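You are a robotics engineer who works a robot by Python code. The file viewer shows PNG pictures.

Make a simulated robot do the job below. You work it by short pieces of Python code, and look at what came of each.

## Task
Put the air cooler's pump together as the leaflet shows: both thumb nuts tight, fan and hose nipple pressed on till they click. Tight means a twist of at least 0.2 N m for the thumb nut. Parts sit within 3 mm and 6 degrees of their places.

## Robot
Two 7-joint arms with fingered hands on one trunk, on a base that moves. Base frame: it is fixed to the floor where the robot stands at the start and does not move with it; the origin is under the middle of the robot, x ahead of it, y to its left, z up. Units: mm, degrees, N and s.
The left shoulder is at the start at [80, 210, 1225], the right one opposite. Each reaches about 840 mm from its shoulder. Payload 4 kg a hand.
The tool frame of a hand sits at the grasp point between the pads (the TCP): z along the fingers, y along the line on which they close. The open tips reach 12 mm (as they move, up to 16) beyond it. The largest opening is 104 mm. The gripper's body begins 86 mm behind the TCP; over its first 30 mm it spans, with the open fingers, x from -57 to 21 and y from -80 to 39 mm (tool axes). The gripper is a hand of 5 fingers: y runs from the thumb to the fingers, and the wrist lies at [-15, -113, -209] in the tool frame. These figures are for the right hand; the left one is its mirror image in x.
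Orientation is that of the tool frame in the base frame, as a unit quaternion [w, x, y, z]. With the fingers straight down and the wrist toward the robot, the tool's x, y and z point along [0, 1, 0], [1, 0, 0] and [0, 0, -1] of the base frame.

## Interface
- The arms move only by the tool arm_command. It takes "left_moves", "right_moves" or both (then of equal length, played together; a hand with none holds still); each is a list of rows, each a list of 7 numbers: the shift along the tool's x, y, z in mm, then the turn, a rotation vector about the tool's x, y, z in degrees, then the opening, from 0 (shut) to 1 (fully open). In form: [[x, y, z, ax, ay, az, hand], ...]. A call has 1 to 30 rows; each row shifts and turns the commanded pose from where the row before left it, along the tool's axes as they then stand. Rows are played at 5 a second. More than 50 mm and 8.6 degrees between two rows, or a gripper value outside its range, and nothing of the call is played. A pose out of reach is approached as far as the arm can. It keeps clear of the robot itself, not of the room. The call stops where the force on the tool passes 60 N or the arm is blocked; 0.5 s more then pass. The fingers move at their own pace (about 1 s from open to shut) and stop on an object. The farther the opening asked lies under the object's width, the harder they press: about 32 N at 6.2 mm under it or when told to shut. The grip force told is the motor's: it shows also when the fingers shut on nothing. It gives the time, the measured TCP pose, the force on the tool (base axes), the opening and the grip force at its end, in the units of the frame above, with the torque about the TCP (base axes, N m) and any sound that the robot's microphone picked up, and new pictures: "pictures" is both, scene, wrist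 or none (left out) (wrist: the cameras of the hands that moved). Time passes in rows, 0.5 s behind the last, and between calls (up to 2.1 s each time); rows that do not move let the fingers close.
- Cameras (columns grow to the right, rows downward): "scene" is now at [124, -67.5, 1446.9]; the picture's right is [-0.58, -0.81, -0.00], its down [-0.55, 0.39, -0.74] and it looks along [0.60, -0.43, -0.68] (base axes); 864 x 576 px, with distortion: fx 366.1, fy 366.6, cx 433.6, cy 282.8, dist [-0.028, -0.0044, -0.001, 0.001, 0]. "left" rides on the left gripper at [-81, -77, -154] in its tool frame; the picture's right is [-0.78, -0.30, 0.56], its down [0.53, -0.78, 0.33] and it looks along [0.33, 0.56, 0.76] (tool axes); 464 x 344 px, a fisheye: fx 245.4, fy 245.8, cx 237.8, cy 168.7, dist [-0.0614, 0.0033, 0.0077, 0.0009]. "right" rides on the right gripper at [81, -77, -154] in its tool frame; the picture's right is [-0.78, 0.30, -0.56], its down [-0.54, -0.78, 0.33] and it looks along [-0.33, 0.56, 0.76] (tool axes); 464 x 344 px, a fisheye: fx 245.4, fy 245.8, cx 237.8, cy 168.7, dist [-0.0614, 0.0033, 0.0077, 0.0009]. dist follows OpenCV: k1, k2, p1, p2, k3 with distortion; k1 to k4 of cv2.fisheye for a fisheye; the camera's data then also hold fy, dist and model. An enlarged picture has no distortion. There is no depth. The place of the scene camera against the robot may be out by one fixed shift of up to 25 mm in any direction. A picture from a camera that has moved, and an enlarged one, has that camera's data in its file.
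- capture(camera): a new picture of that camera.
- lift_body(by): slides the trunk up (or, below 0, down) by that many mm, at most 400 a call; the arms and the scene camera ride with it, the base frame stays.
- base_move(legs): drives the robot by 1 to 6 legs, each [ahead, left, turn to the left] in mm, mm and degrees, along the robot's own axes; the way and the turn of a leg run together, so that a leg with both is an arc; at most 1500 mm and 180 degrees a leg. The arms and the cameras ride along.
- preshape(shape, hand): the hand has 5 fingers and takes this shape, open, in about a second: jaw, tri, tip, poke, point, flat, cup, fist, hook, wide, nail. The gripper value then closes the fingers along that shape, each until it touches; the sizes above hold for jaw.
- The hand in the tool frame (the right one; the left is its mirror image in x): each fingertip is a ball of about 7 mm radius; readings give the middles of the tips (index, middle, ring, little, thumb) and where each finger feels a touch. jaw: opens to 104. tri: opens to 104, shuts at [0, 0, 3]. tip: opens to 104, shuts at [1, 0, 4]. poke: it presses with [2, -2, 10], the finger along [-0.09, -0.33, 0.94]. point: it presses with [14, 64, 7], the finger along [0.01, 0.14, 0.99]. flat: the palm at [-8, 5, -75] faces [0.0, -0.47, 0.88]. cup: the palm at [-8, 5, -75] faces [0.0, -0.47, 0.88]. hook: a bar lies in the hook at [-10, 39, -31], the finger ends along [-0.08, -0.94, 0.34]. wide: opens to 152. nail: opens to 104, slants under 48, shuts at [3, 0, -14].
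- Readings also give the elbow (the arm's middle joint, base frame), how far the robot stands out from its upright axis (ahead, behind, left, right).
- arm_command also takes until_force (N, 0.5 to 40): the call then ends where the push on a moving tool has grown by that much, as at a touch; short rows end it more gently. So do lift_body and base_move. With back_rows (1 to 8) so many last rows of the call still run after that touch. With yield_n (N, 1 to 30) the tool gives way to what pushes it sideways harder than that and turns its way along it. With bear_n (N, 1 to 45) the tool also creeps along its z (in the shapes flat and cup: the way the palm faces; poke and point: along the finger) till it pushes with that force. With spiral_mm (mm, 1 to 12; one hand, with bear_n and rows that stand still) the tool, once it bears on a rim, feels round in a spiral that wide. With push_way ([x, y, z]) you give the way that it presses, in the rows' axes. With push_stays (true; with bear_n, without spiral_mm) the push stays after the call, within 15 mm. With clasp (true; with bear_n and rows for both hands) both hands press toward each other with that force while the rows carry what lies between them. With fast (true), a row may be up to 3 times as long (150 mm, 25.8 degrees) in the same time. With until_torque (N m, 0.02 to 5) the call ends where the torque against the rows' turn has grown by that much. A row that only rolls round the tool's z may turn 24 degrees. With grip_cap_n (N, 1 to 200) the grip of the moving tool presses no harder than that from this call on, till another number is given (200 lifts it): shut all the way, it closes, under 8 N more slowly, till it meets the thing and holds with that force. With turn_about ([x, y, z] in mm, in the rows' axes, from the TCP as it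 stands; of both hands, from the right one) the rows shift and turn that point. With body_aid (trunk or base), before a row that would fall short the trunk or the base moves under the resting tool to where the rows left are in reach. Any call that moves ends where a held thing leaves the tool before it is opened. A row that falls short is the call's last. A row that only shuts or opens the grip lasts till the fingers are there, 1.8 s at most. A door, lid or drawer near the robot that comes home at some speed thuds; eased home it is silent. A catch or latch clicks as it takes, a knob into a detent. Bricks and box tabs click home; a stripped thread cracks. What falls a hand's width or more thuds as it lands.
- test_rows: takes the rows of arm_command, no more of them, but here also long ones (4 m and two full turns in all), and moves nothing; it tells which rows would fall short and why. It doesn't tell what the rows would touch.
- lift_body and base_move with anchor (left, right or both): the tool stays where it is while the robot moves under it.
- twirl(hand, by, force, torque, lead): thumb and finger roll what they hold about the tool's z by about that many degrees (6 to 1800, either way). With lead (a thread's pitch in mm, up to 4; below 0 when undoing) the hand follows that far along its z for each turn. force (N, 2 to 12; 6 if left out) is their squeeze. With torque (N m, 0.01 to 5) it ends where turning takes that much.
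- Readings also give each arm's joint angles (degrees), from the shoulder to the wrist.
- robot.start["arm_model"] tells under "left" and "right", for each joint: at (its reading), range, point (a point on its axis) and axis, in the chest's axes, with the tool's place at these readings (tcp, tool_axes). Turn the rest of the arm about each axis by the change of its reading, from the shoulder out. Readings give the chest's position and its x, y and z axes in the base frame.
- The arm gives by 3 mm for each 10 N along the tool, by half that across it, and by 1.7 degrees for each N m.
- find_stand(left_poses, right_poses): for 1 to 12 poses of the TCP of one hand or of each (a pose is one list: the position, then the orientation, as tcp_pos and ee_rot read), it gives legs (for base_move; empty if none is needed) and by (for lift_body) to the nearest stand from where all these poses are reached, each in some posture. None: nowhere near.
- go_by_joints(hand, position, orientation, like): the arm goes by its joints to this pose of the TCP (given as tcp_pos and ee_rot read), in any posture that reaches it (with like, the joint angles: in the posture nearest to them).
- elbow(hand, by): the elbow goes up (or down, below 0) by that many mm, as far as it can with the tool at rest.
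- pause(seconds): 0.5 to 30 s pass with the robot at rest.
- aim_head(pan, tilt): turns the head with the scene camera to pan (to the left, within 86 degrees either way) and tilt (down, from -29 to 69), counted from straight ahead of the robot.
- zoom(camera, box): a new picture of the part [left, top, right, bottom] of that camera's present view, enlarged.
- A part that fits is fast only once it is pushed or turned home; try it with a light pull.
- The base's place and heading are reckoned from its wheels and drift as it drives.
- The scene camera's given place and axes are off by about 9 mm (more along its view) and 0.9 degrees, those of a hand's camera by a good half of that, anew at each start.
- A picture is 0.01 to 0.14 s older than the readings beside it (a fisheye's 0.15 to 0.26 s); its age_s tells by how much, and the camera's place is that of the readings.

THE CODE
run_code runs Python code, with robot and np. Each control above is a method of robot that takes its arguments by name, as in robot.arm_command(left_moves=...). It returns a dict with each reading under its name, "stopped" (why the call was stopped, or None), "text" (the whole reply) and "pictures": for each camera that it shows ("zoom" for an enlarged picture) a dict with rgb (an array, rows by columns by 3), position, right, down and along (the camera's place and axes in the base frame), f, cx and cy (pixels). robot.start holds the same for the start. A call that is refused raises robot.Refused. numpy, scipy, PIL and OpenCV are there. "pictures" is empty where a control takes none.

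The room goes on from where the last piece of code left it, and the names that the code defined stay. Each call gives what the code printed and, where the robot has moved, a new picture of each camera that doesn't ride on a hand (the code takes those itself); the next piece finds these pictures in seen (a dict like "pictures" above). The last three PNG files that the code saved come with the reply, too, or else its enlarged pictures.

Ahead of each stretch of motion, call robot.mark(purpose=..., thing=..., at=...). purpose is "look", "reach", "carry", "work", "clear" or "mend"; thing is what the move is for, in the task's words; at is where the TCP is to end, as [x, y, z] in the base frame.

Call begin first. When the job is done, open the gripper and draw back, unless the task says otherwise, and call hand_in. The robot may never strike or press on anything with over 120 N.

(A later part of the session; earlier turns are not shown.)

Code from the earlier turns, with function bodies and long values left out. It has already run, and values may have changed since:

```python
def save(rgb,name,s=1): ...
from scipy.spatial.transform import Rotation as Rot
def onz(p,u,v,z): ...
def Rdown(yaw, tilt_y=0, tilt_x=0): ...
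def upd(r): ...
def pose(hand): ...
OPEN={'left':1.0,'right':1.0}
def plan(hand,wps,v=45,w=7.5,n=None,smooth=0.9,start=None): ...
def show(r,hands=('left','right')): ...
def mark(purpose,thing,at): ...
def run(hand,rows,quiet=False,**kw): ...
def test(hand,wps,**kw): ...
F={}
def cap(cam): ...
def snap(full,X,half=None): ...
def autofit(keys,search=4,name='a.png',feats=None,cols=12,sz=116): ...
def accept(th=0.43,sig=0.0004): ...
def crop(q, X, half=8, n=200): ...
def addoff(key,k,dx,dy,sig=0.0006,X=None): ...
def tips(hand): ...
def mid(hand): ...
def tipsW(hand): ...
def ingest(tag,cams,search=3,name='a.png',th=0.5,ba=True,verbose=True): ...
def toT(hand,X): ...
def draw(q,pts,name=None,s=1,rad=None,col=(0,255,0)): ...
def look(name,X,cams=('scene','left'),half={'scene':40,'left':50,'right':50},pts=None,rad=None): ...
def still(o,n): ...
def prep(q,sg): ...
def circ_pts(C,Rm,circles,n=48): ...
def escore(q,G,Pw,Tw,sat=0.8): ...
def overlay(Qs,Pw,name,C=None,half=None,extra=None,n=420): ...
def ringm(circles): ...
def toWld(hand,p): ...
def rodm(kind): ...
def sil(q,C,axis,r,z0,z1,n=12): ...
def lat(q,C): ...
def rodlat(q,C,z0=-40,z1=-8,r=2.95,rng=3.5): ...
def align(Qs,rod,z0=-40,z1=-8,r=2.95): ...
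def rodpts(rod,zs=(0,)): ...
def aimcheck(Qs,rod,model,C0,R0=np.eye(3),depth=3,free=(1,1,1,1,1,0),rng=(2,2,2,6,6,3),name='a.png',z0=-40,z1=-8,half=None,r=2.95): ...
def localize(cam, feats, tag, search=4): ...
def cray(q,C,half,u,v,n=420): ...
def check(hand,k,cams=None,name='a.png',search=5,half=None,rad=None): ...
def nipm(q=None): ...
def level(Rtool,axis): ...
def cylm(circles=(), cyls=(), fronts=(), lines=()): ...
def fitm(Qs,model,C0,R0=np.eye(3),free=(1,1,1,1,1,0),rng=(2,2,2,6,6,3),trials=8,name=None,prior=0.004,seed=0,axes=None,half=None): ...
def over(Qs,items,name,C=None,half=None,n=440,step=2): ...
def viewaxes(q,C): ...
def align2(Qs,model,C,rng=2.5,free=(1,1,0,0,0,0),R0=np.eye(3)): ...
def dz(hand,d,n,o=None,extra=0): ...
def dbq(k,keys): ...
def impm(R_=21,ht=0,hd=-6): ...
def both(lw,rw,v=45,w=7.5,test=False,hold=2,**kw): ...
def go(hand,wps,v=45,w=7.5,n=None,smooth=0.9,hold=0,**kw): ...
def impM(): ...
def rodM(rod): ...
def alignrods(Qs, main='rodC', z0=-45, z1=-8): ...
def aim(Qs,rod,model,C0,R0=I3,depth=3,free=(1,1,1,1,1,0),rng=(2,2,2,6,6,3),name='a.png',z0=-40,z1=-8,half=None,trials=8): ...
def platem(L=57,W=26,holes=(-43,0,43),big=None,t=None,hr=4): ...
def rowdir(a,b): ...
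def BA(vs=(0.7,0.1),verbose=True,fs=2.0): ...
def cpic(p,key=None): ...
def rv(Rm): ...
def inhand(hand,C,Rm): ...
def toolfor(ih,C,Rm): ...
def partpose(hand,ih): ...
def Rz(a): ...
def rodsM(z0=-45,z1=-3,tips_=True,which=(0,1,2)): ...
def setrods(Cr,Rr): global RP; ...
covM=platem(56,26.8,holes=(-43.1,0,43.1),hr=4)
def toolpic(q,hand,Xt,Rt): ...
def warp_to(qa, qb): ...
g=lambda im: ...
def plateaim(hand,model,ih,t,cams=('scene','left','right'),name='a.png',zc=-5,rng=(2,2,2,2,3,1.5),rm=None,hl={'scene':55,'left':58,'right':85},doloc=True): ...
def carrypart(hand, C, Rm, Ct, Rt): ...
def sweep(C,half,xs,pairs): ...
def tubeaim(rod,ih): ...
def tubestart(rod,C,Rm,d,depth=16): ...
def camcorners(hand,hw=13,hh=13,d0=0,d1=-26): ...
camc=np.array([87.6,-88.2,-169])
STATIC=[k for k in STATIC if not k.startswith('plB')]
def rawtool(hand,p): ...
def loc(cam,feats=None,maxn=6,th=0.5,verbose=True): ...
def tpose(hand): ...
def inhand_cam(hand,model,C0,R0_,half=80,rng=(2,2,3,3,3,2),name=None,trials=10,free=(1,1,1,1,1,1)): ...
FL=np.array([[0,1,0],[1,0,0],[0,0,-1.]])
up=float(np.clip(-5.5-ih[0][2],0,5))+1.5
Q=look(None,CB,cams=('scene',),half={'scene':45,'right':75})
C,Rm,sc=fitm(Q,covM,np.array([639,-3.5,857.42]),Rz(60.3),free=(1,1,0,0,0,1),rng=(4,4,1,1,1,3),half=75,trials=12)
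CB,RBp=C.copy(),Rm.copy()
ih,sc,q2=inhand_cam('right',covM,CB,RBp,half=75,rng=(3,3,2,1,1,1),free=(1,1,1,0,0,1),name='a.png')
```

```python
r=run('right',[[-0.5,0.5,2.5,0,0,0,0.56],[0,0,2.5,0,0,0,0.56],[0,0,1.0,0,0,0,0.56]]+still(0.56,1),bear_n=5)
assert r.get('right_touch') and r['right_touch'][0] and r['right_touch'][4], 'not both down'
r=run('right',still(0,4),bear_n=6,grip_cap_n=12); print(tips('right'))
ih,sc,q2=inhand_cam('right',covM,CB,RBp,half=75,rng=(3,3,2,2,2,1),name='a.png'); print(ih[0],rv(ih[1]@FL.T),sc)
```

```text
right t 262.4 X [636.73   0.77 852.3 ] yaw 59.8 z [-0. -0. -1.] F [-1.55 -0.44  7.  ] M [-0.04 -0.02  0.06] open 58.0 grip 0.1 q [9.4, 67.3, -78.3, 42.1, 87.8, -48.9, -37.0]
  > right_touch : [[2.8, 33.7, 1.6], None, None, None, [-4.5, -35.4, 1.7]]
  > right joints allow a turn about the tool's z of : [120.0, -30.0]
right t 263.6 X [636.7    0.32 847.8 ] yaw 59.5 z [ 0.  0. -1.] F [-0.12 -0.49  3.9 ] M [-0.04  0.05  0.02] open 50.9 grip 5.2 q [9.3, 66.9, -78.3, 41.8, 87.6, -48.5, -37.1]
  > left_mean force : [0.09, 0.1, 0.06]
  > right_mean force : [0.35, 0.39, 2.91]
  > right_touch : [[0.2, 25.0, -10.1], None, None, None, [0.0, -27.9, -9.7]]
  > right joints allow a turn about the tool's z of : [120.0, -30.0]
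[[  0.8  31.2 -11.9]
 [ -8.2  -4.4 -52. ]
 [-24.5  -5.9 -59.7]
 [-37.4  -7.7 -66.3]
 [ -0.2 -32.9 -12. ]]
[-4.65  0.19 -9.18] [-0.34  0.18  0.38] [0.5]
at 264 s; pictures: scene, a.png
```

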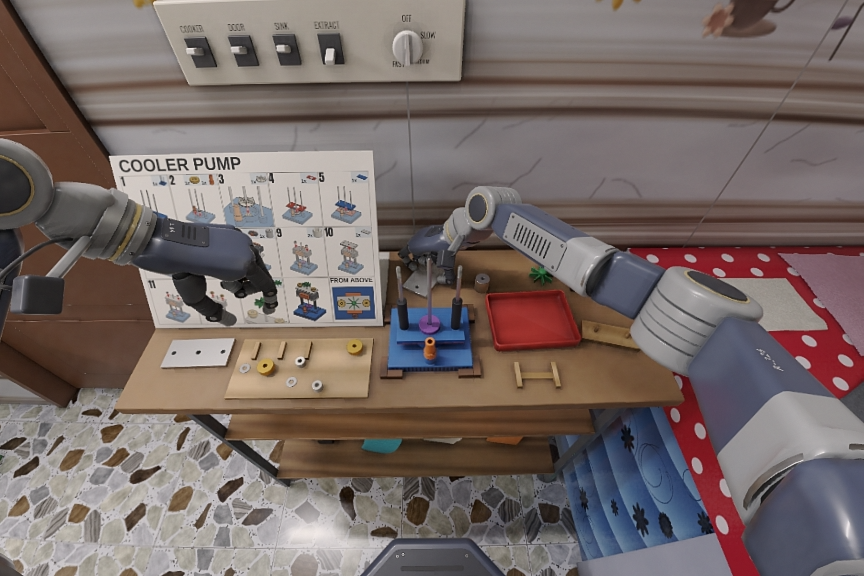

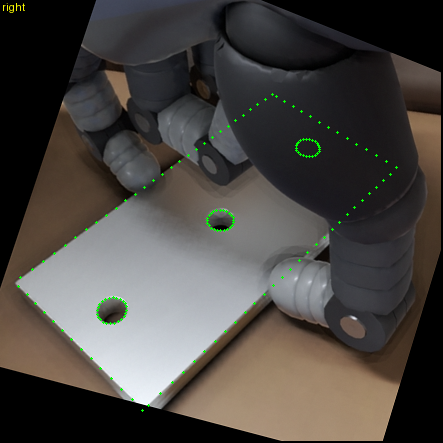

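```python
mark('carry','steel plate',F['rodC']+[0,0,-30])
r=run('right',dz('right',5.5,4)+still(0,3)+dz('right',3,2)+dz('right',12,3)+still(0,3)); print(tips('right'))
ih,sc,q2=inhand_cam('right',covM,CB+[0,0,11],RBp,half=75,rng=(3,3,4,6,6,1),name='a.png',trials=14); print(ih[0],rv(ih[1]@FL.T),sc)
```

```text
right t 266.6 X [636.64  -0.57 865.6 ] yaw 59.8 z [-0. -0. -1.] F [ 0.09  0.8  -1.1 ] M [ 0.   -0.01  0.02] open 51.5 grip 12.1 q [10.6, 68.3, -78.2, 44.7, 86.5, -50.2, -34.6]
  > left_mean force : [-0.22, -0.11, -0.45]
  > right_mean force : [0.07, 0.07, -1.04]
  > right_touch : [[-4.2, 26.7, -4.9], None, None, None, [-1.5, -26.8, -4.2]]
  > right joints allow a turn about the tool's z of : [120.0, -30.0]
[[  1.1  30.9 -12.4]
 [ -7.9  -2.5 -57.7]
 [-25.   -4.  -64.8]
 [-37.3  -6.3 -70.4]
 [  0.7 -32.  -12.3]]
[-3.57 -0.11 -7.29] [ 0.67 -1.12  0.43] [0.5]
at 267 s; pictures: scene, a.png
```

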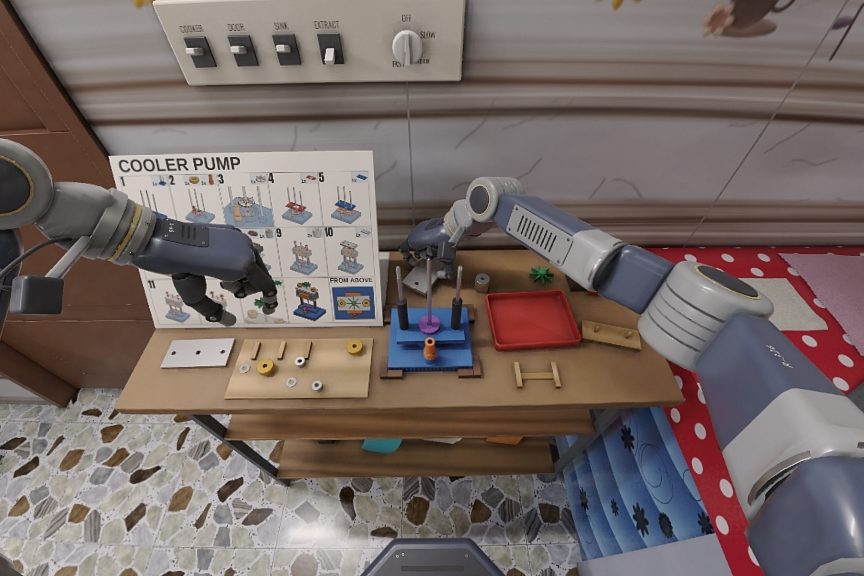

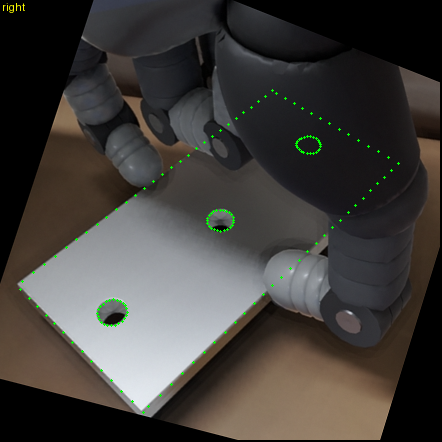

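```python
ihP=ih
X,R_=pose('right')
Xh,Rh=toolfor(ihP,F['rodC']+[0,0,7+7],RP); print(Xh,rv(Rh@Rdown(0).T))
wp=[(X+[0,0,60],R_,0),(X+[-8,0,150],Rdown(42),0),(np.r_[598,-1,1084],Rdown(22),0),(np.r_[Xh[:2]+[8,0],1084],Rh,0),(Xh,Rh,0)]
rows=plan('right',wp,v=32,w=6)
Xp,Rp=X.copy(),R_.copy()
for r in rows:
    Xp=Xp+Rp@r[:3]; Rp=Rp@Rot.from_rotvec(np.radians(r[3:6])).as_matrix()
    print(Xp,'thumb',Xp+Rp@[0,-60,0],'corner',Xp+Rp@[53,-27,0],'cam',Xp+Rp@camc)
print(robot.test_rows(right_moves=rows)['text'])
```

```text
[ 483.91   -0.6  1066.23] [ 1.13 -0.67  1.15]
[636.64  -0.57 881.17] thumb [606.43 -52.41 881.28] corner [577.26   2.79 881.17] cam [ 516.57  -32.33 1050.25]
[636.53  -0.57 912.24] thumb [606.32 -52.41 912.34] corner [577.14   2.79 912.24] cam [ 516.45  -32.33 1081.32]
[635.07  -0.57 942.51] thumb [601.89 -50.56 942.6 ] corner [575.98   6.25 942.51] cam [ 513.34  -25.33 1111.57]
[632.51  -0.57 972.12] thumb [594.41 -46.93 972.17] corner [574.42  12.22 972.12] cam [ 508.85  -12.93 1141.15]
[ 629.65   -0.58 1001.34] thumb [ 587.03  -42.82 1001.35] corner [ 573.16   18.06 1001.34] cam [ 505.35   -0.4  1170.35]
[ 623.72   -0.64 1025.9 ] thumb [ 577.03  -38.33 1025.9 ] corner [ 569.43   23.64 1025.9 ] cam [ 500.07   12.13 1194.9 ]
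[ 614.96   -0.76 1046.14] thumb [ 564.68  -33.5  1046.14] corner [ 563.41   28.92 1046.14] cam [ 493.25   24.52 1215.14]
[ 605.92   -0.89 1066.02] thumb [ 552.57  -28.34 1066.02] corner [ 557.66   33.88 1066.02] cam [ 487.41   36.65 1235.02]
[ 592.09   -0.96 1081.28] thumb [ 536.22  -22.84 1081.25] corner [ 547.62   38.54 1081.29] cam [ 477.97   48.33 1250.28]
[ 565.24   -0.88 1083.97] thumb [ 507.44  -16.98 1083.71] corner [ 525.     42.93 1084.15] cam [ 456.3    58.74 1253.07]
[ 535.61   -0.76 1084.  ] thumb [ 476.48  -10.91 1083.53] corner [ 500.04   46.9  1084.37] cam [ 432.88   68.6  1253.26]
[ 506.58   -0.66 1082.96] thumb [ 446.72   -4.75 1082.32] corner [ 476.02   50.37 1083.56] cam [ 411.     77.77 1252.45]
[ 489.65   -0.61 1074.03] thumb [ 429.66   -1.81 1073.32] corner [ 461.58   51.83 1074.75] cam [ 397.77   81.85 1243.66]
[ 483.91   -0.6  1066.23] thumb [ 423.92   -1.8  1065.52] corner [ 455.84   51.84 1066.94] cam [ 392.03   81.86 1235.85]
every row is in reach
right fingertips at the last pose, as now bent (base frame): [[665.0, -428.0, 1079.0], [630.0, -425.0, 1125.0], [622.0, -441.0, 1131.0], [616.0, -451.0, 1136.0], [607.0, -405.0, 1078.0]]
at 267 s; pictures: scene
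```

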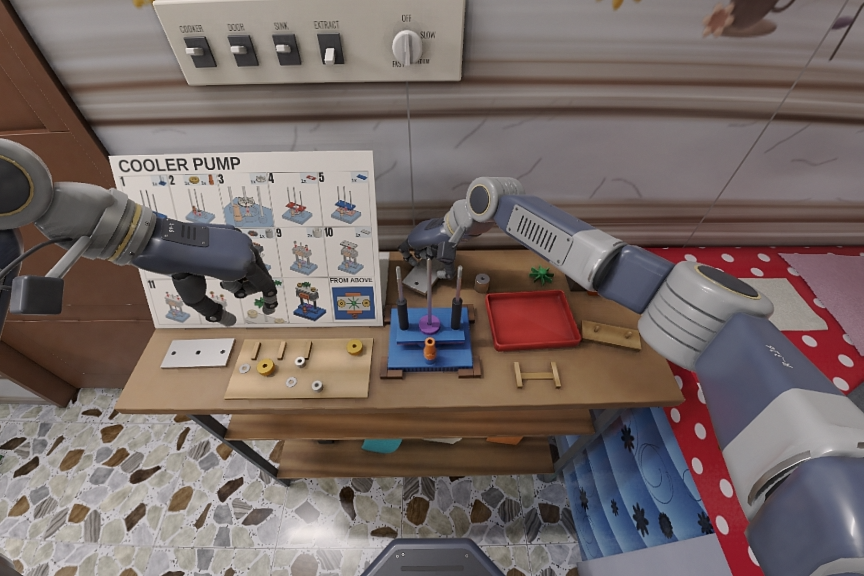

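```python
wp[-1]=(Xh+[0,0,1.5],Rh,0)
go('right',wp,v=32,w=6,hold=5); print(tips('right'))
X,R_=pose('right')
ih,sc,q2=inhand_cam('right',covM,X+R_@ihP[0],R_@ihP[1],half=75,rng=(2,2,2,4,5,1.5),trials=14); print(ih[0],rv(ih[1]@FL.T),sc); ihP=ih
C,Rm,Qa=plateaim('right',covM,ihP,7)
```

```text
right t 270.5 X [ 483.54   -0.49 1068.6 ] yaw 1.0 z [ 0.01  0.02 -1.  ] F [-0.91 -0.17 -0.5 ] M [0.02 0.04 0.01] open 50.9 grip 11.8 q [17.1, 96.9, -83.9, 101.6, 60.6, -89.1, 83.4]
  > left_mean force : [-0.01, 0.05, -0.42]
  > right_mean force : [-0.02, 0.09, -0.9]
  > right_touch : [[-3.1, 27.3, -5.2], None, None, None, [-3.0, -26.7, -5.0]]
  > right joints allow a turn about the tool's z of : [110.0, -180.0]
[[  1.1  30.9 -12.4]
 [ -8.2  -2.4 -59.5]
 [-25.   -4.  -64.8]
 [-37.3  -6.3 -70.4]
 [ -0.1 -32.  -13.1]]
[-4.32  0.23 -6.49] [ 0.37 -1.7   0.03] [0.49]
  rods in scene 0.16 [0.73];  rods in left -0.31 [0.7];  rods in right -0.2 [0.11];
plate [ 483.09   -3.22 1075.12] rot rel [-0.64  0.17  0.59] [0.62, 0.64, 0.47] pred [ 483.71   -3.76 1073.52]
    rodL [-1.16  0.96 24.09]
    rodC [-0.72  1.02  8.67]
    rodR [-0.28  1.08 25.05]
at 271 s; pictures: scene, a.png
```

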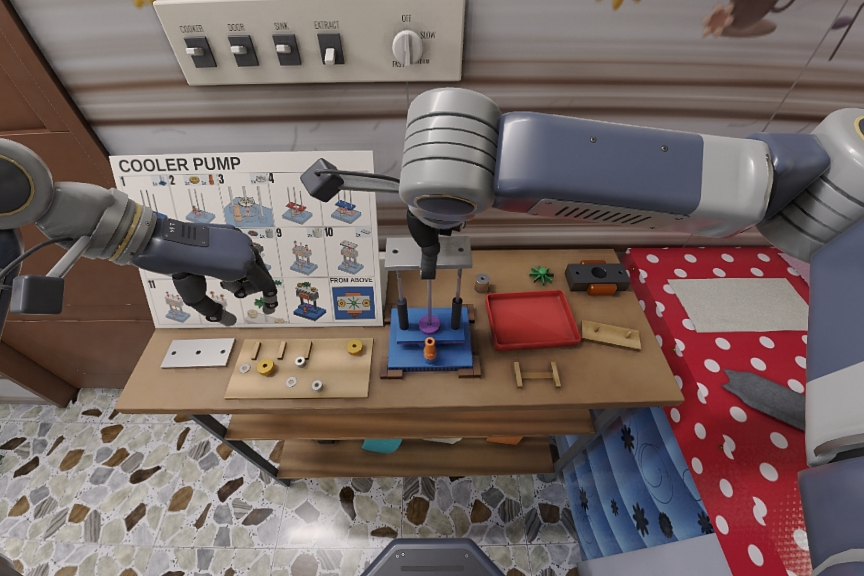

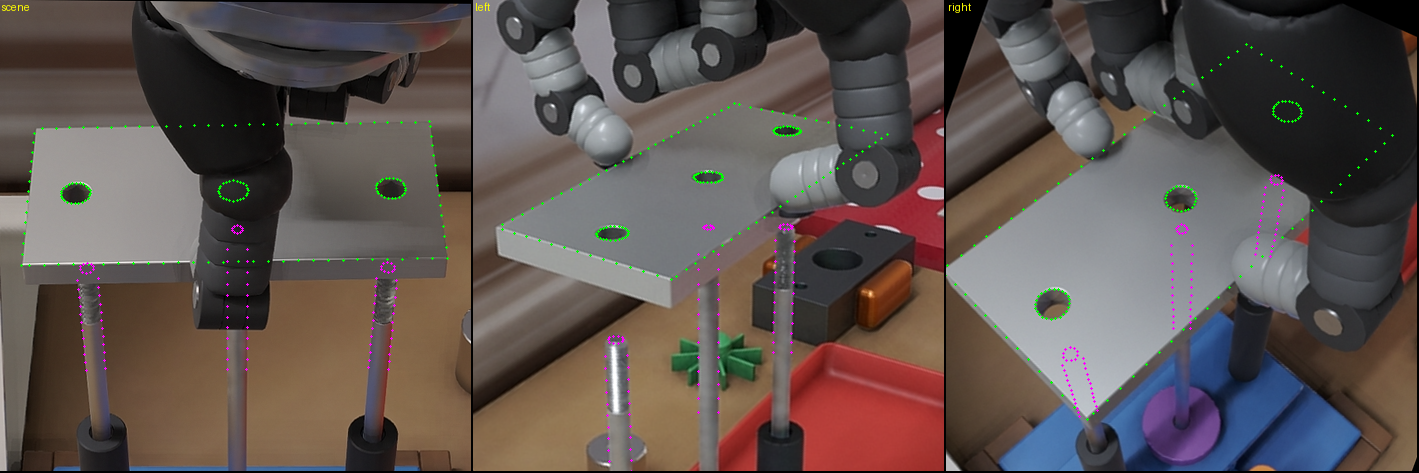

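```python
def movepart(hand,C,Rm,Ct,Rt):
    # relative tool motion, expressed on the current reading, that takes the part from (C,Rm) to (Ct,Rt)
    X,R_=pose(hand); D=Rt@Rm.T; Xc,_=tpose(hand)
    return X+(np.array(Ct)+D@(Xc-C)-Xc),D@R_
X1,R1=movepart('right',C,Rm,F['rodC']+[0,0,7+4],RP)
rows=plan('right',[(X1,R1,0)],n=2)+still(0,1)
st=(X1,R1); rows+=plan('right',[(X1-[0,0,16.9],R1,0)],n=4,start=st)+still(0,2)
r=run('right',rows,until_force=2.5)
C,Rm,Qa=plateaim('right',covM,ihP,7)
```

```text
right t 272.6 X [ 483.87   -1.   1047.5 ] yaw 0.6 z [ 0.02  0.03 -1.  ] F [-0.25  0.33 -1.  ] M [-0.02  0.    0.  ] open 51.1 grip 12.0 q [17.4, 94.2, -86.4, 102.7, 57.0, -87.6, 85.6]
  > left_mean force : [-0.17, 0.12, 0.16]
  > right_mean force : [0.25, -0.02, -1.35]
  > right_touch : [[-4.0, 26.8, -4.5], None, None, None, [-2.8, -26.8, -3.9]]
  > right joints allow a turn about the tool's z of : [130.0, -210.0]
  rods in scene 0.11 [0.46];  rods in left -0.29 [0.6];  rods in right -0.09 [0.03];
plate [ 483.52   -4.03 1053.5 ] rot rel [-0.07 -0.15  0.01] [0.58, 0.63, 0.48] pred [ 484.08   -4.49 1052.04]
    rodL [-0.25  0.22  2.9 ]
    rodC [ -0.24   0.27 -12.94]
    rodR [-0.23  0.32  3.01]
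at 273 s; pictures: scene, a.png
```

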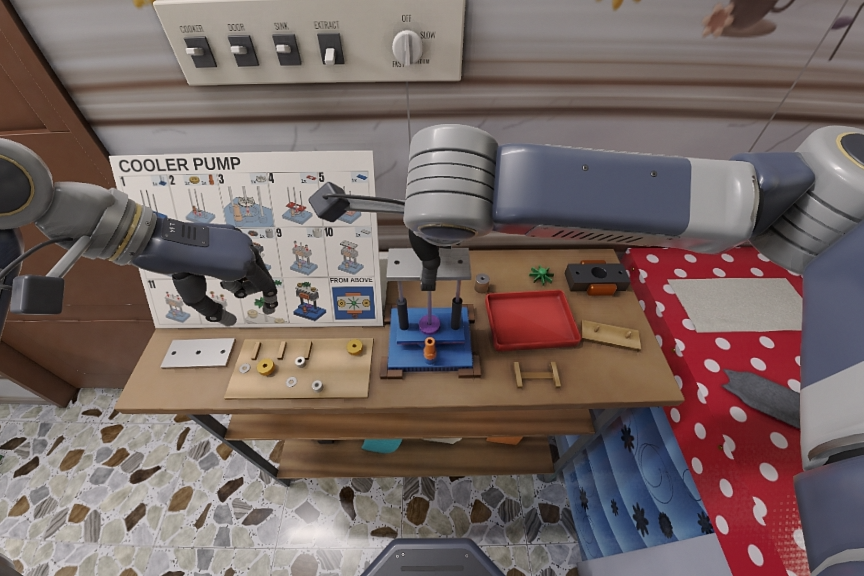

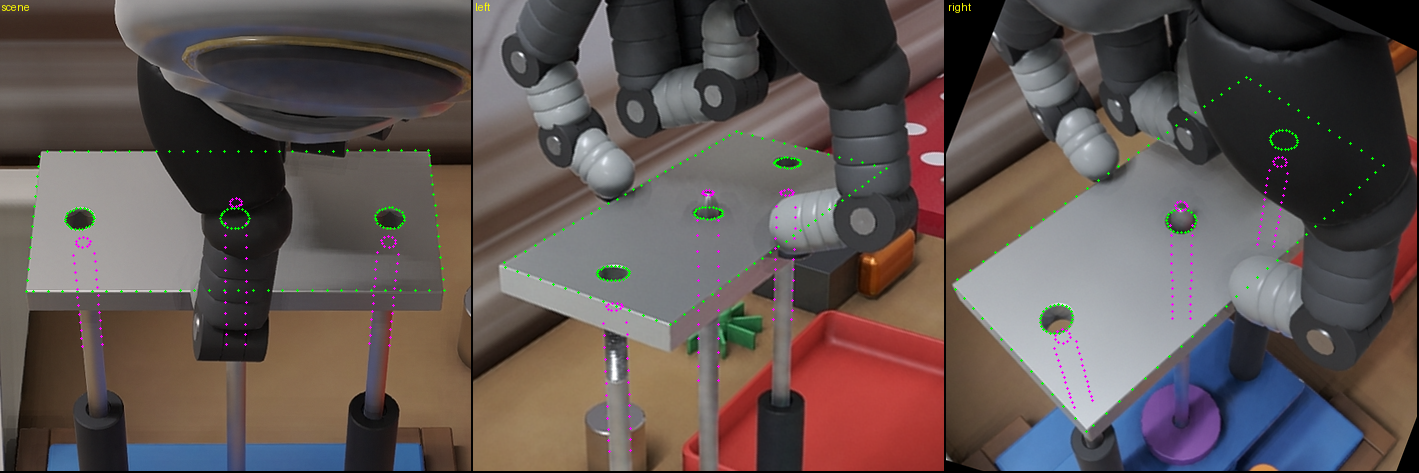

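```python
r=run('right',dz('right',[0.2,-0.25,-11.5],3)+still(0,1),until_force=2.5)
assert not r['stopped']
X,R_=pose('right')
mark('clear','steel plate',X+[0,0,50])
r=run('right',[[0,0,0,0,0,0,0.62]]+still(0.62,1),grip_cap_n=200)
Q=look('a.png',[484,-4.3,1000],cams=('scene','left'),half={'scene':60,'left':65})
```

```text
right t 273.6 X [ 482.81   -1.34 1033.9 ] yaw 0.6 z [ 0.02  0.03 -1.  ] F [-0.08  0.95 -1.5 ] M [ 0.    0.02 -0.01] open 52.2 grip 11.6 q [17.5, 92.9, -88.6, 103.0, 55.2, -86.1, 86.8]
  > right_touch : [[-3.6, 26.7, -5.5], None, None, None, [-2.4, -27.8, -3.6]]
  > right joints allow a turn about the tool's z of : [120.0, -210.0]
right t 275.1 X [ 483.69   -1.62 1034.6 ] yaw 0.6 z [ 0.02  0.03 -1.  ] F [ 0.26 -0.11 -0.1 ] M [-0.02  0.01 -0.03] open 64.5 grip 0.1 q [17.5, 93.0, -88.6, 103.0, 55.3, -86.2, 86.7]
  > left_mean force : [-0.09, -0.07, 0.0]
  > right_mean force : [-0.12, 0.22, -0.1]
  > right joints allow a turn about the tool's z of : [120.0, -210.0]
at 275 s; pictures: scene, a.png
```

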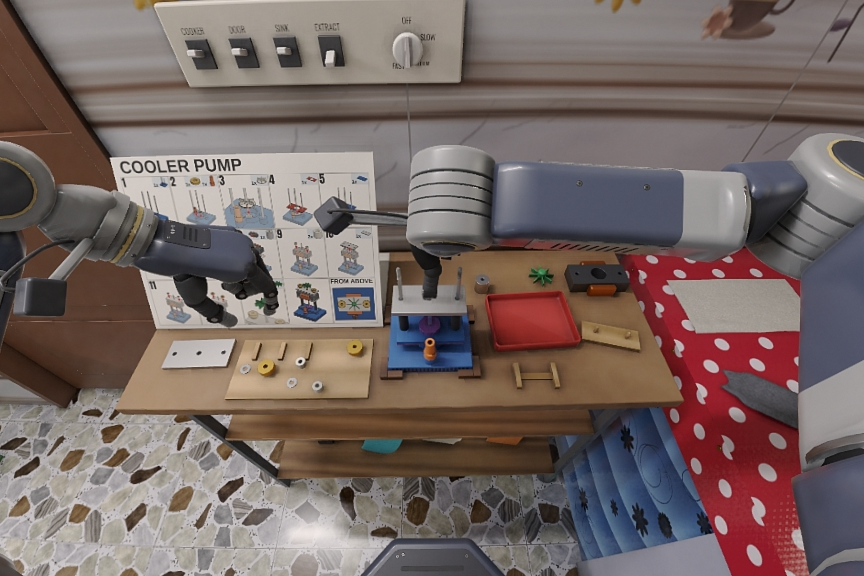

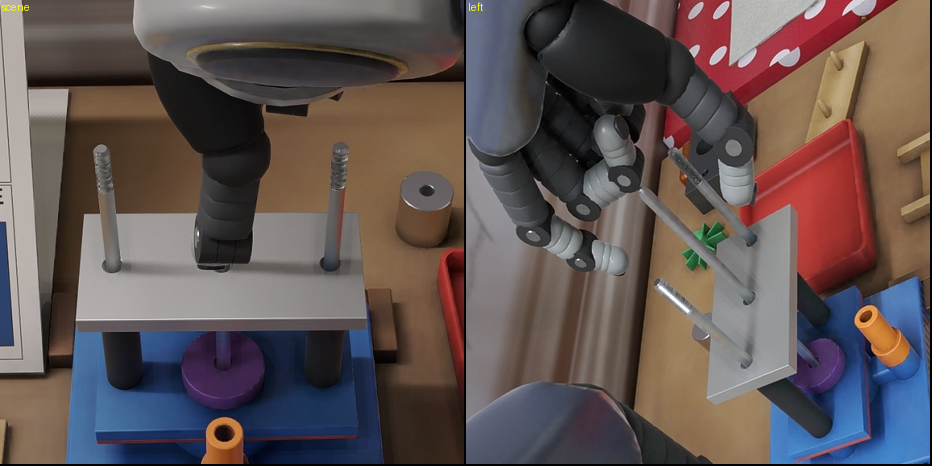

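```python
loc('left',maxn=5)
Q=look(None,[484,-4.3,985],cams=('scene','left'),half={'scene':55,'left':60})
C,Rm,sc=fitm(Q,covM,np.array([483.8,-4.3,974]),RP,free=(1,1,1,1,1,1),rng=(1.5,1.5,2,1.5,1.5,1),name='a.png',half=70,trials=10); print(C,rv(Rm@RP.T),sc)
PL1=(C.copy(),Rm.copy())
f=cap('scene'); z=snap(f,[622,-339,870],30); save(z['rgb'],'b.png'); qsta=cpic(z)
z=robot.zoom(camera='scene',box=[215,222,380,330])['pictures']['zoom']; save(z['rgb'],'c.png')
```

```text
loc left ['nutL', 'spB', 'wB', 'spA', 'wA'] [ 1.29 -0.48  0.5  -0.01 -0.05 -0.05] res 0.3
[484.13  -3.97 975.19] [-0.2  -0.19 -0.52] [0.63, 0.66]
at 275 s; pictures: a.png, b.png, c.png
```

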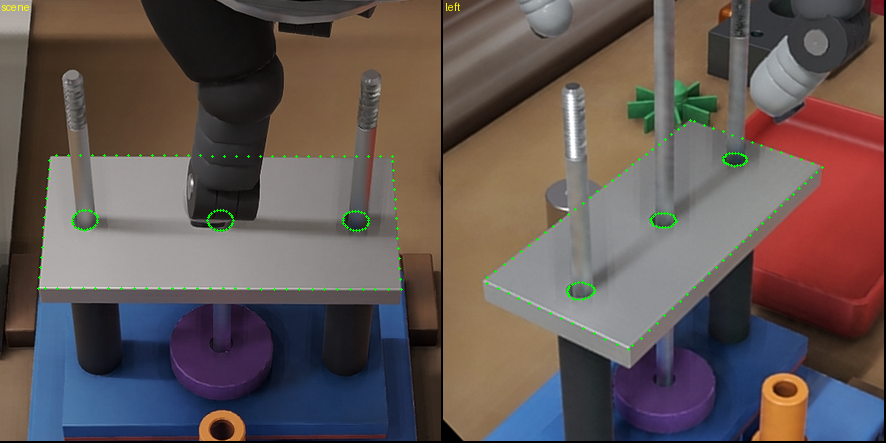

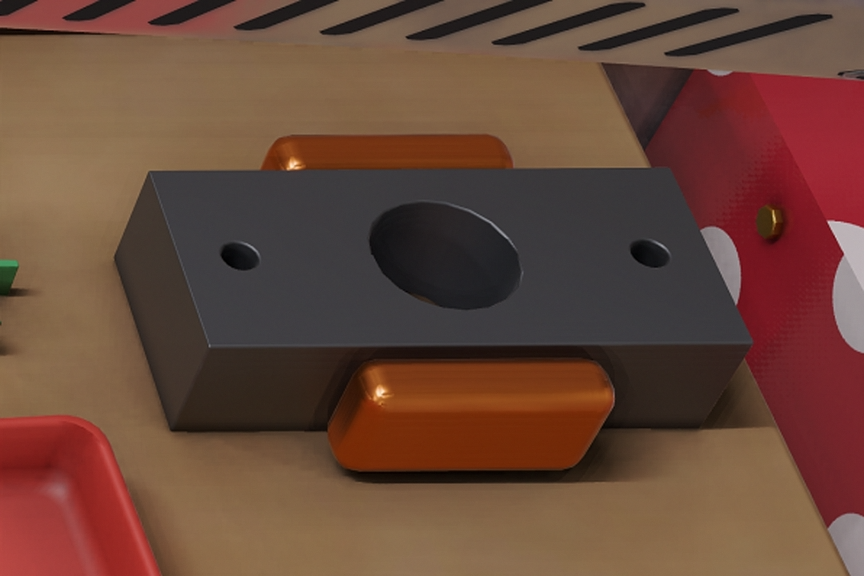

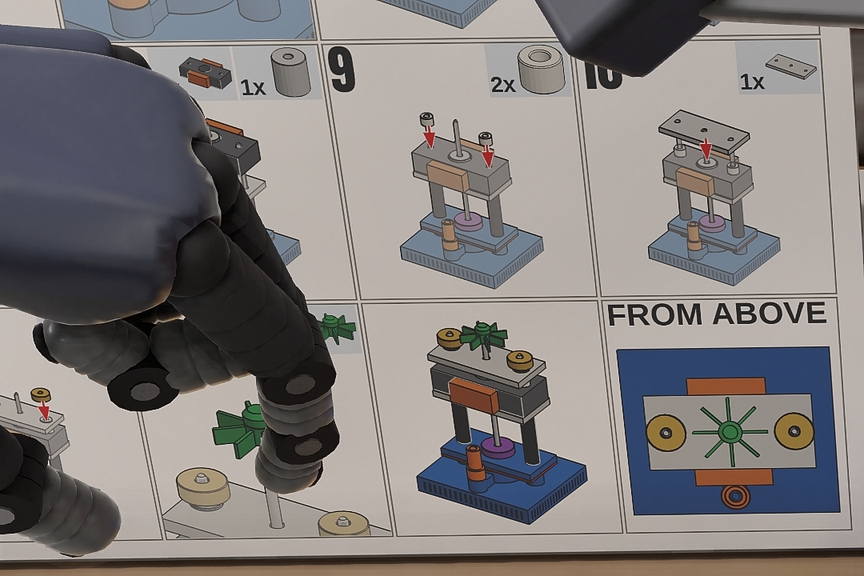

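```python
Cs=(F['staL']+F['staR'])/2; d=F['staL']-F['staR']; yawS=np.degrees(np.arctan2(d[1],d[0]))-90; print(Cs,yawS)
Q=look(None,Cs-[0,0,10],cams=('scene','left'),half={'scene':30,'left':28})
q=Q['scene']
for nm,(u,v) in dict(fl=(210,347),fr=(751,342),bl=(151,172),br=(669,168)).items(): print(nm,onz(qsta,u,v,877.8))
for nm,(u,v) in dict(flb=(172,431),frb=(705,427),blb=(116,258)).items(): print(nm,onz(qsta,u,v,850.6))
def staM_(L=56,W=26.8,H=27,rb=15.5):
    cs=[(4,(0,y,0)) for y in(-43.1,43.1)]+[(rb,(0,0,0))]
    ls=[((W,-L,0),(W,L,0)),((-W,-L,0),(-W,L,0)),((-W,L,0),(W,L,0)),((-W,-L,0),(W,-L,0))]
    return cylm(circles=cs,lines=ls)
for rb in(14.5,15,15.5,16):
    C,Rm,sc=fitm(Q,staM_(rb=rb),Cs,Rz(yawS),free=(1,1,1,0,0,1),rng=(2,2,1,1,1,1),trials=5); print(rb,C,rv(Rm),sc)
staM=staM_(rb=15.5); C,Rm,sc=fitm(Q,staM,Cs,Rz(yawS),free=(1,1,1,0,0,1),rng=(2,2,1,1,1,1),trials=5)
def box(x0,x1,y0,y1,z0,z1):
    ls=[]
    for x in(x0,x1):
        for z in(z0,z1): ls.append(((x,y0,z),(x,y1,z)))
        for y in(y0,y1): ls.append(((x,y,z0),(x,y,z1)))
    for y in(y0,y1):
        for z in(z0,z1): ls.append(((x0,y,z),(x1,y,z)))
    return ls
over(Q,[(staM,C,Rm),(cylm(lines=box(-38,-27,-26,26,-25,-2)+box(27,38,-26,26,-25,-2)),C,Rm)],'a.png',half=65,n=800,step=1)
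```

```text
[ 621.58 -339.78  877.81] 0.2930139433097736
fl [ 596.28 -284.21  877.8 ]
fr [ 597.17 -395.71  877.8 ]
bl [ 645.59 -284.25  877.8 ]
br [ 646.33 -395.77  877.8 ]
flb [ 596.25 -284.21  850.6 ]
frb [ 596.85 -397.13  850.6 ]
blb [ 645.32 -284.14  850.6 ]
14.5 [ 621.09 -339.6   878.18] [0.   0.   0.19] [0.48, 0.33]
15 [ 621.05 -339.65  878.19] [0.   0.   0.14] [0.55, 0.33]
15.5 [ 621.11 -339.63  878.17] [0.   0.   0.19] [0.53, 0.33]
16 [ 620.89 -339.62  878.27] [0.   0.   0.16] [0.48, 0.33]
at 275 s; pictures: a.png
```

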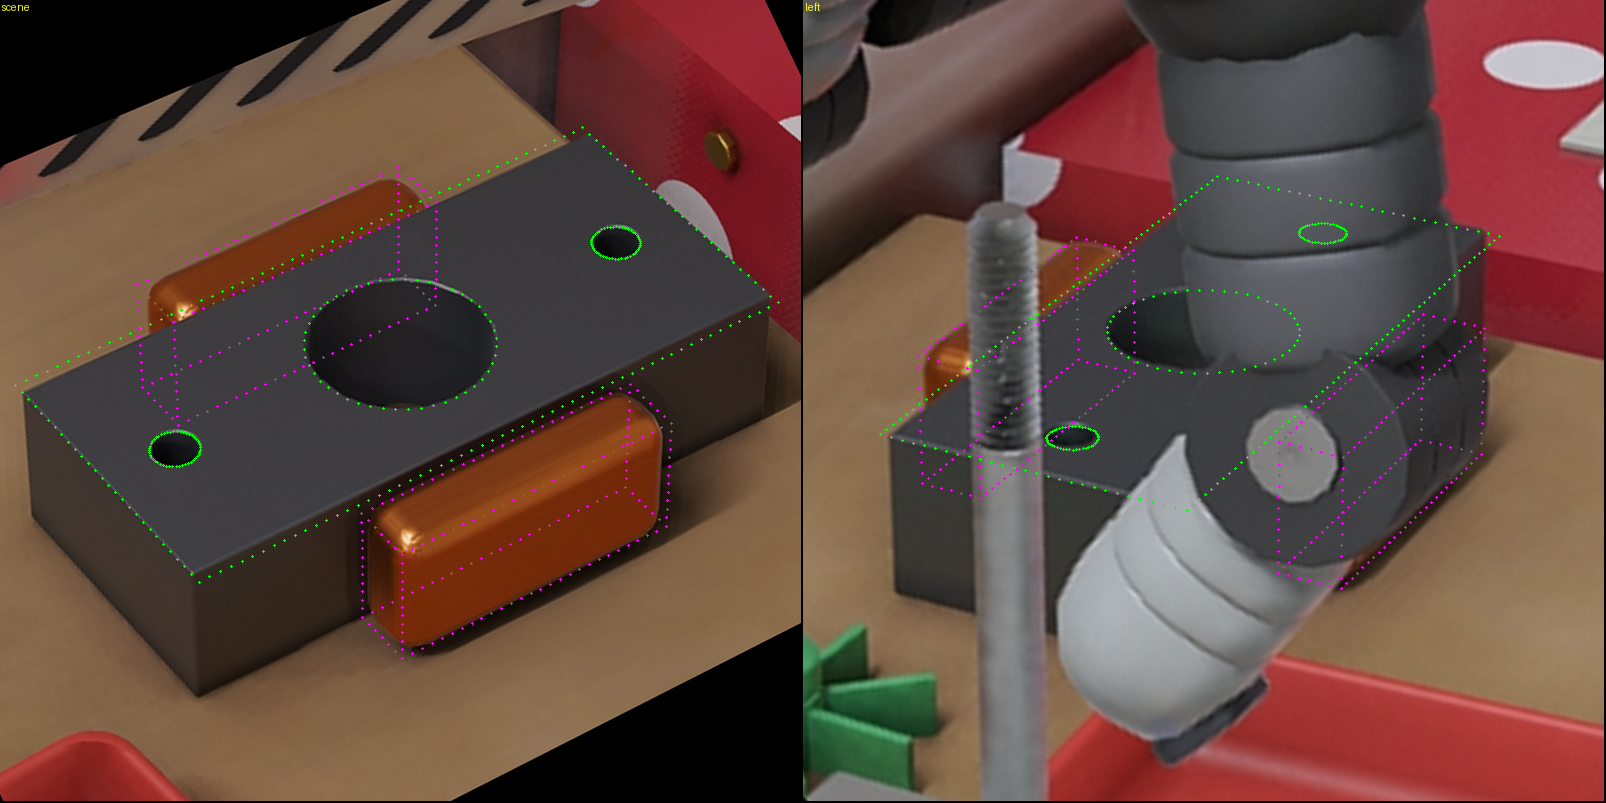

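```python
staM=staM_(L=55.8,W=24.6,rb=15.1)
CS,RS,sc=fitm({'scene':Q['scene']},staM,np.r_[Cs[:2],878.0],Rz(yawS),free=(1,1,0,0,0,1),rng=(2,2,1,1,1,1),trials=5); print(CS,rv(RS),sc)
RSt=Rdown(rv(RS)[2],0,-1.3); XS=np.r_[CS[:2],866.8]-RSt@[0,0,3.4]; print(XS)
X,R_=pose('right')
wp=[(X+[0,-20,18],R_,0.7),(X+[4,-95,22],R_,0.9),(XS+[-15,25,85],RSt,1.0),(XS+[0,0,33],RSt,1.0)]
test('right',wp+[(XS,RSt,1.0)])
mark('reach','stator',XS)
go('right',wp,hold=1)
r=upd(robot.preshape(shape='tri',hand='right')); OPEN['right']=1.0; show(r,['right']); print(tips('right'))
STATIC=[k for k in STATIC if not k.startswith('sta')]
ih,sc,q2=inhand_cam('right',staM,CS,RS,half=80,rng=(3,3,2,1,1,1),free=(1,1,1,0,0,1),name='a.png'); print(ih[0],rv(ih[1]@FL.T),sc, toT('right',CS))
```

```text
[ 621.22 -339.7   878.  ] [0.   0.   0.29] [0.77]
[ 621.15 -339.7   870.2 ]
12 every row is in reach
right fingertips at the last pose, as now bent (base frame): [[666.0, -799.0, 873.0], [623.0, -790.0, 918.0], [612.0, -804.0, 926.0], [607.0, -813.0, 931.0], [594.0, -768.0, 872.0]]
right t 278.9 X [ 620.97 -339.11  902.  ] yaw 0.3 z [ 0.02  0.   -1.  ] F [-0.37  0.61 -0.9 ] M [ 0.01 -0.02 -0.02] open 97.6 grip 0.2 q [56.2, 77.4, -96.4, 73.8, 62.9, -45.0, 27.2]
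  > right joints allow a turn about the tool's z of : [120.0, -80.0]
right t 280.1 X [ 620.8  -338.96  901.9 ] yaw 0.3 z [ 0.02  0.   -1.  ] F [0.  0.  0.2] M [0. 0. 0.] open 96.8 grip 0.0 q [56.2, 77.3, -96.4, 73.8, 63.0, -45.0, 27.1]
[[  8.2  55.7   3. ]
 [ -8.9  56.1   3.7]
 [-24.8  -6.9 -56.3]
 [-35.9  -8.7 -62.3]
 [  0.2 -59.1   2.2]]
[-1.44 -1.04 22.99] [ 1.06 -0.17 -0.19] [0.55] [-0.8  -0.09 23.9 ]
at 280 s; pictures: scene, a.png
```

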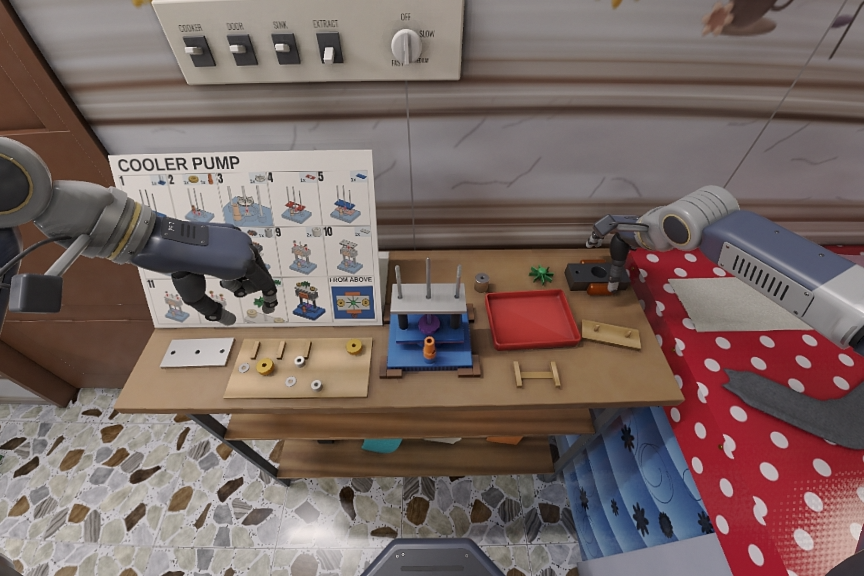

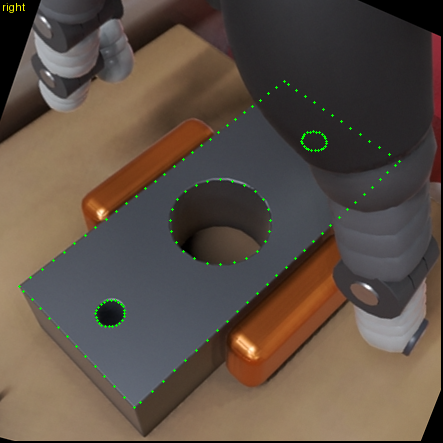

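```python
X,R_=pose('right')
go('right',[(X+R_@[-1.2,0,0]+[0,0,-31.3],R_,0.86)],v=14)
r=run('right',still(0,3),grip_cap_n=28); print(tips('right'))
assert 60<r['right_opening']<82
mark('carry','stator',F['rodC']+[0,0,-50])
r=run('right',dz('right',4,1)+dz('right',14,2)+still(0,3)); print(tips('right'))
ih,sc,q2=inhand_cam('right',staM,CS+[0,0,16],RS,half=85,rng=(3,3,3,4,4,2),name='a.png'); print(ih[0],rv(ih[1]@FL.T),sc)
```

```text
right t 281.6 X [ 621.42 -341.96  871.5 ] yaw 0.2 z [ 0.02  0.   -1.  ] F [ 0.22 -0.78  0.4 ] M [ 0.02 -0.    0.  ] open 90.4 grip 0.0 q [55.8, 73.6, -97.6, 71.2, 60.5, -42.1, 26.4]
  > right joints allow a turn about the tool's z of : [120.0, -80.0]
right t 283.5 X [ 621.34 -341.77  871.9 ] yaw 0.3 z [ 0.02  0.   -1.  ] F [0.26 0.66 0.4 ] M [0.03 0.04 0.03] open 72.0 grip 27.8 q [55.7, 73.7, -97.6, 71.1, 60.6, -42.2, 26.3]
  > left_mean force : [-0.06, -0.08, -0.06]
  > right_mean force : [0.31, -0.08, -0.03]
  > right_touch : [[8.7, 39.9, 3.7], [-8.3, 39.3, 4.9], None, None, [-0.2, -39.0, 2.8]]
  > right joints allow a turn about the tool's z of : [120.0, -80.0]
[[  8.1  43.4   3.8]
 [ -9.1  42.5   3.1]
 [-25.5  -6.7 -63.1]
 [-36.   -8.1 -68.2]
 [  0.2 -44.    3.1]]
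right t 284.9 X [ 621.87 -341.99  890.2 ] yaw 0.2 z [ 0.02  0.01 -1.  ] F [-0.14  0.59 -5.8 ] M [-0.02  0.01  0.  ] open 72.0 grip 27.6 q [56.2, 76.0, -97.1, 72.7, 62.3, -43.6, 26.6]
  > left_mean force : [0.28, 0.34, -0.16]
  > right_mean force : [-0.23, 0.16, -6.16]
  > right_touch : [[7.9, 39.1, 4.3], [-8.8, 38.9, 4.3], None, None, [-0.4, -38.7, 3.2]]
  > right joints allow a turn about the tool's z of : [120.0, -80.0]
[[  8.1  43.4   3.8]
 [ -9.1  42.5   3.1]
 [-25.5  -4.8 -64.9]
 [-37.6  -6.  -70.3]
 [  0.2 -44.    3.1]]
[ 1.01 -0.12 -6.92] [ 0.22  0.35 -0.56] [0.54]
at 285 s; pictures: scene, a.png
```

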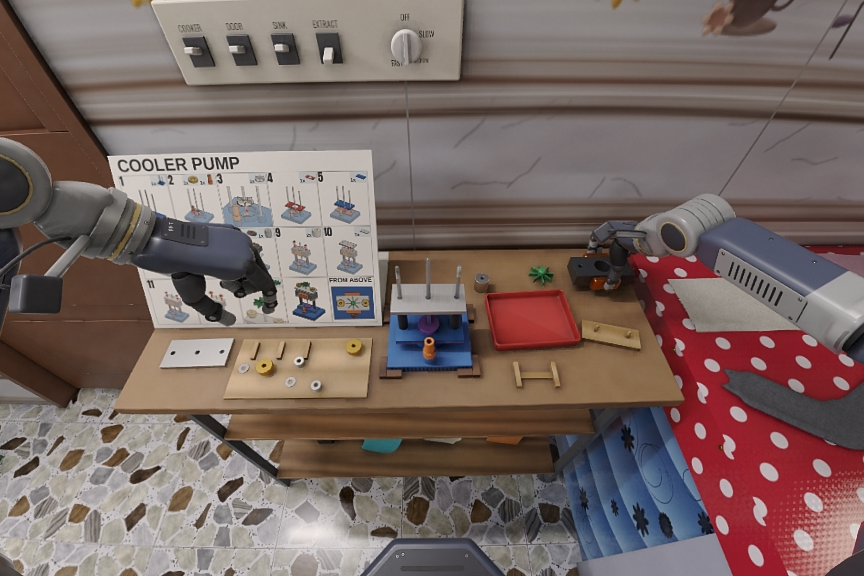

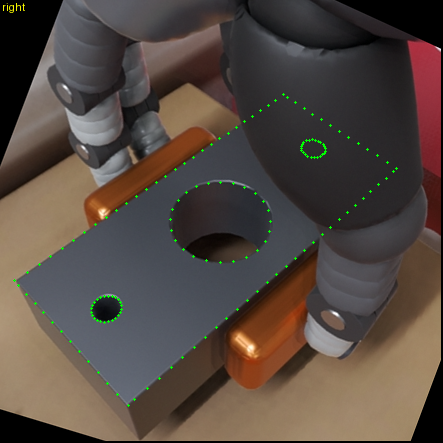

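```python
ihS=ih; X,R_=pose('right')
Xh,Rh=toolfor(ihS,np.r_[F['rodC'][:2],1043.5+5+27.4],RP); print(Xh,rv(Rh@Rdown(0).T))
wp=[(X+[-10,15,90],R_,0),(np.r_[520,-135,1096],Rh,0),(np.r_[Xh[:2]+[2,-10],1100],Rh,0),(np.r_[Xh[:2],1088],Rh,0),(Xh,Rh,0)]
rows=plan('right',wp,v=38)
Xp,Rp=X.copy(),R_.copy()
for r in rows:
    Xp=Xp+Rp@r[:3]; Rp=Rp@Rot.from_rotvec(np.radians(r[3:6])).as_matrix(); print(Xp,'end',Xp+Rp@[57,0,20.5])
```

```text
[ 483.94   -5.37 1068.99] [-0.35 -0.22  0.16]
[ 619.89 -339.02  907.98] end [ 620.1  -281.92  887.77]
[ 615.92 -333.04  943.5 ] end [ 616.12 -275.94  923.29]
[ 610.29 -323.22  975.96] end [ 610.5  -266.11  955.75]
[ 598.5  -299.05  996.94] end [ 598.67 -241.98  976.64]
[ 584.78 -270.38 1014.34] end [ 584.91 -213.35  993.94]
[ 571.03 -241.64 1031.68] end [ 571.11 -184.64 1011.18]
[ 557.28 -212.9  1049.01] end [ 557.31 -155.94 1028.42]
[ 543.53 -184.16 1066.35] end [ 543.52 -127.23 1045.66]
[ 529.83 -155.34 1083.46] end [ 529.78  -98.44 1062.69]
[ 517.42 -124.44 1095.08] end [ 517.34  -67.56 1074.24]
[ 507.2   -90.04 1097.5 ] end [ 507.12  -33.17 1076.65]
[ 497.28  -55.19 1098.63] end [ 497.2     1.68 1077.79]
[ 488.13  -22.37 1096.01] end [ 488.05   34.5  1075.16]
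[ 484.55   -8.1  1080.14] end [ 484.47   48.77 1059.29]
[ 483.94   -5.37 1068.99] end [ 483.85   51.51 1048.15]
at 285 s; pictures: none, as the robot has not moved
```

```python
r=run('right',rows+still(0,5))
X,R_=pose('right')
ih,sc,q2=inhand_cam('right',staM,X+R_@ihS[0],R_@ihS[1],half=85,rng=(2,2,2,3,3,1.5),trials=10); print(ih[0],rv(ih[1]@FL.T),sc); ihS=ih
staM2=cylm(circles=[(4,(0,y,0)) for y in(-43.1,43.1)]+[(15.1,(0,0,0))],lines=[((24.6,-55.8,0),(24.6,55.8,0)),((-24.6,-55.8,0),(-24.6,55.8,0)),((-24.6,55.8,0),(24.6,55.8,0)),((-24.6,-55.8,0),(24.6,-55.8,0)),((-24.6,55.8,0),(-24.6,55.8,-27.4)),((-24.6,-55.8,0),(-24.6,-55.8,-27.4)),((-24.6,28,-27.4),(-24.6,55.8,-27.4)),((-24.6,-28,-27.4),(-24.6,-55.8,-27.4))])
C,Rm,Qa=plateaim('right',staM2,ihS,27.4,rm=rodsM(-58,-22,tips_=False,which=(0,2)),hl={'scene':60,'left':62,'right':90})
```

```text
right t 289.6 X [ 482.21   -2.47 1067.1 ] yaw -0.0 z [ 0.   -0.01 -1.  ] F [-0.48  0.88 -5.5 ] M [-0.01 -0.02  0.01] open 71.9 grip 28.0 q [16.4, 102.5, -88.3, 101.0, 65.2, -86.6, 86.1]
  > left_mean force : [-0.28, -0.23, -0.07]
  > right_mean force : [-0.33, 0.14, -5.94]
  > right_touch : [[8.7, 38.6, 3.3], [-8.2, 38.6, 4.2], None, None, [-0.5, -38.9, 2.3]]
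  > right joints allow a turn about the tool's z of : [100.0, -170.0]
[ 1.35 -0.29 -7.37] [ 0.82  0.59 -1.  ] [0.54]
  rods in scene 0.15 [0.6];  rods in left -0.22 [0.47];  rods in right -0.47 [0.07];
plate [ 481.87   -1.   1073.97] rot rel [-1.44  0.53 -0.74] [0.61, 0.62, 0.5] pred [ 482.2    -0.83 1073.73]
    rodL [-1.62  2.57  1.95]
    rodC [ -2.18   2.63 -12.87]
    rodR [-2.73  2.69  4.11]
at 290 s; pictures: scene, a.png
```

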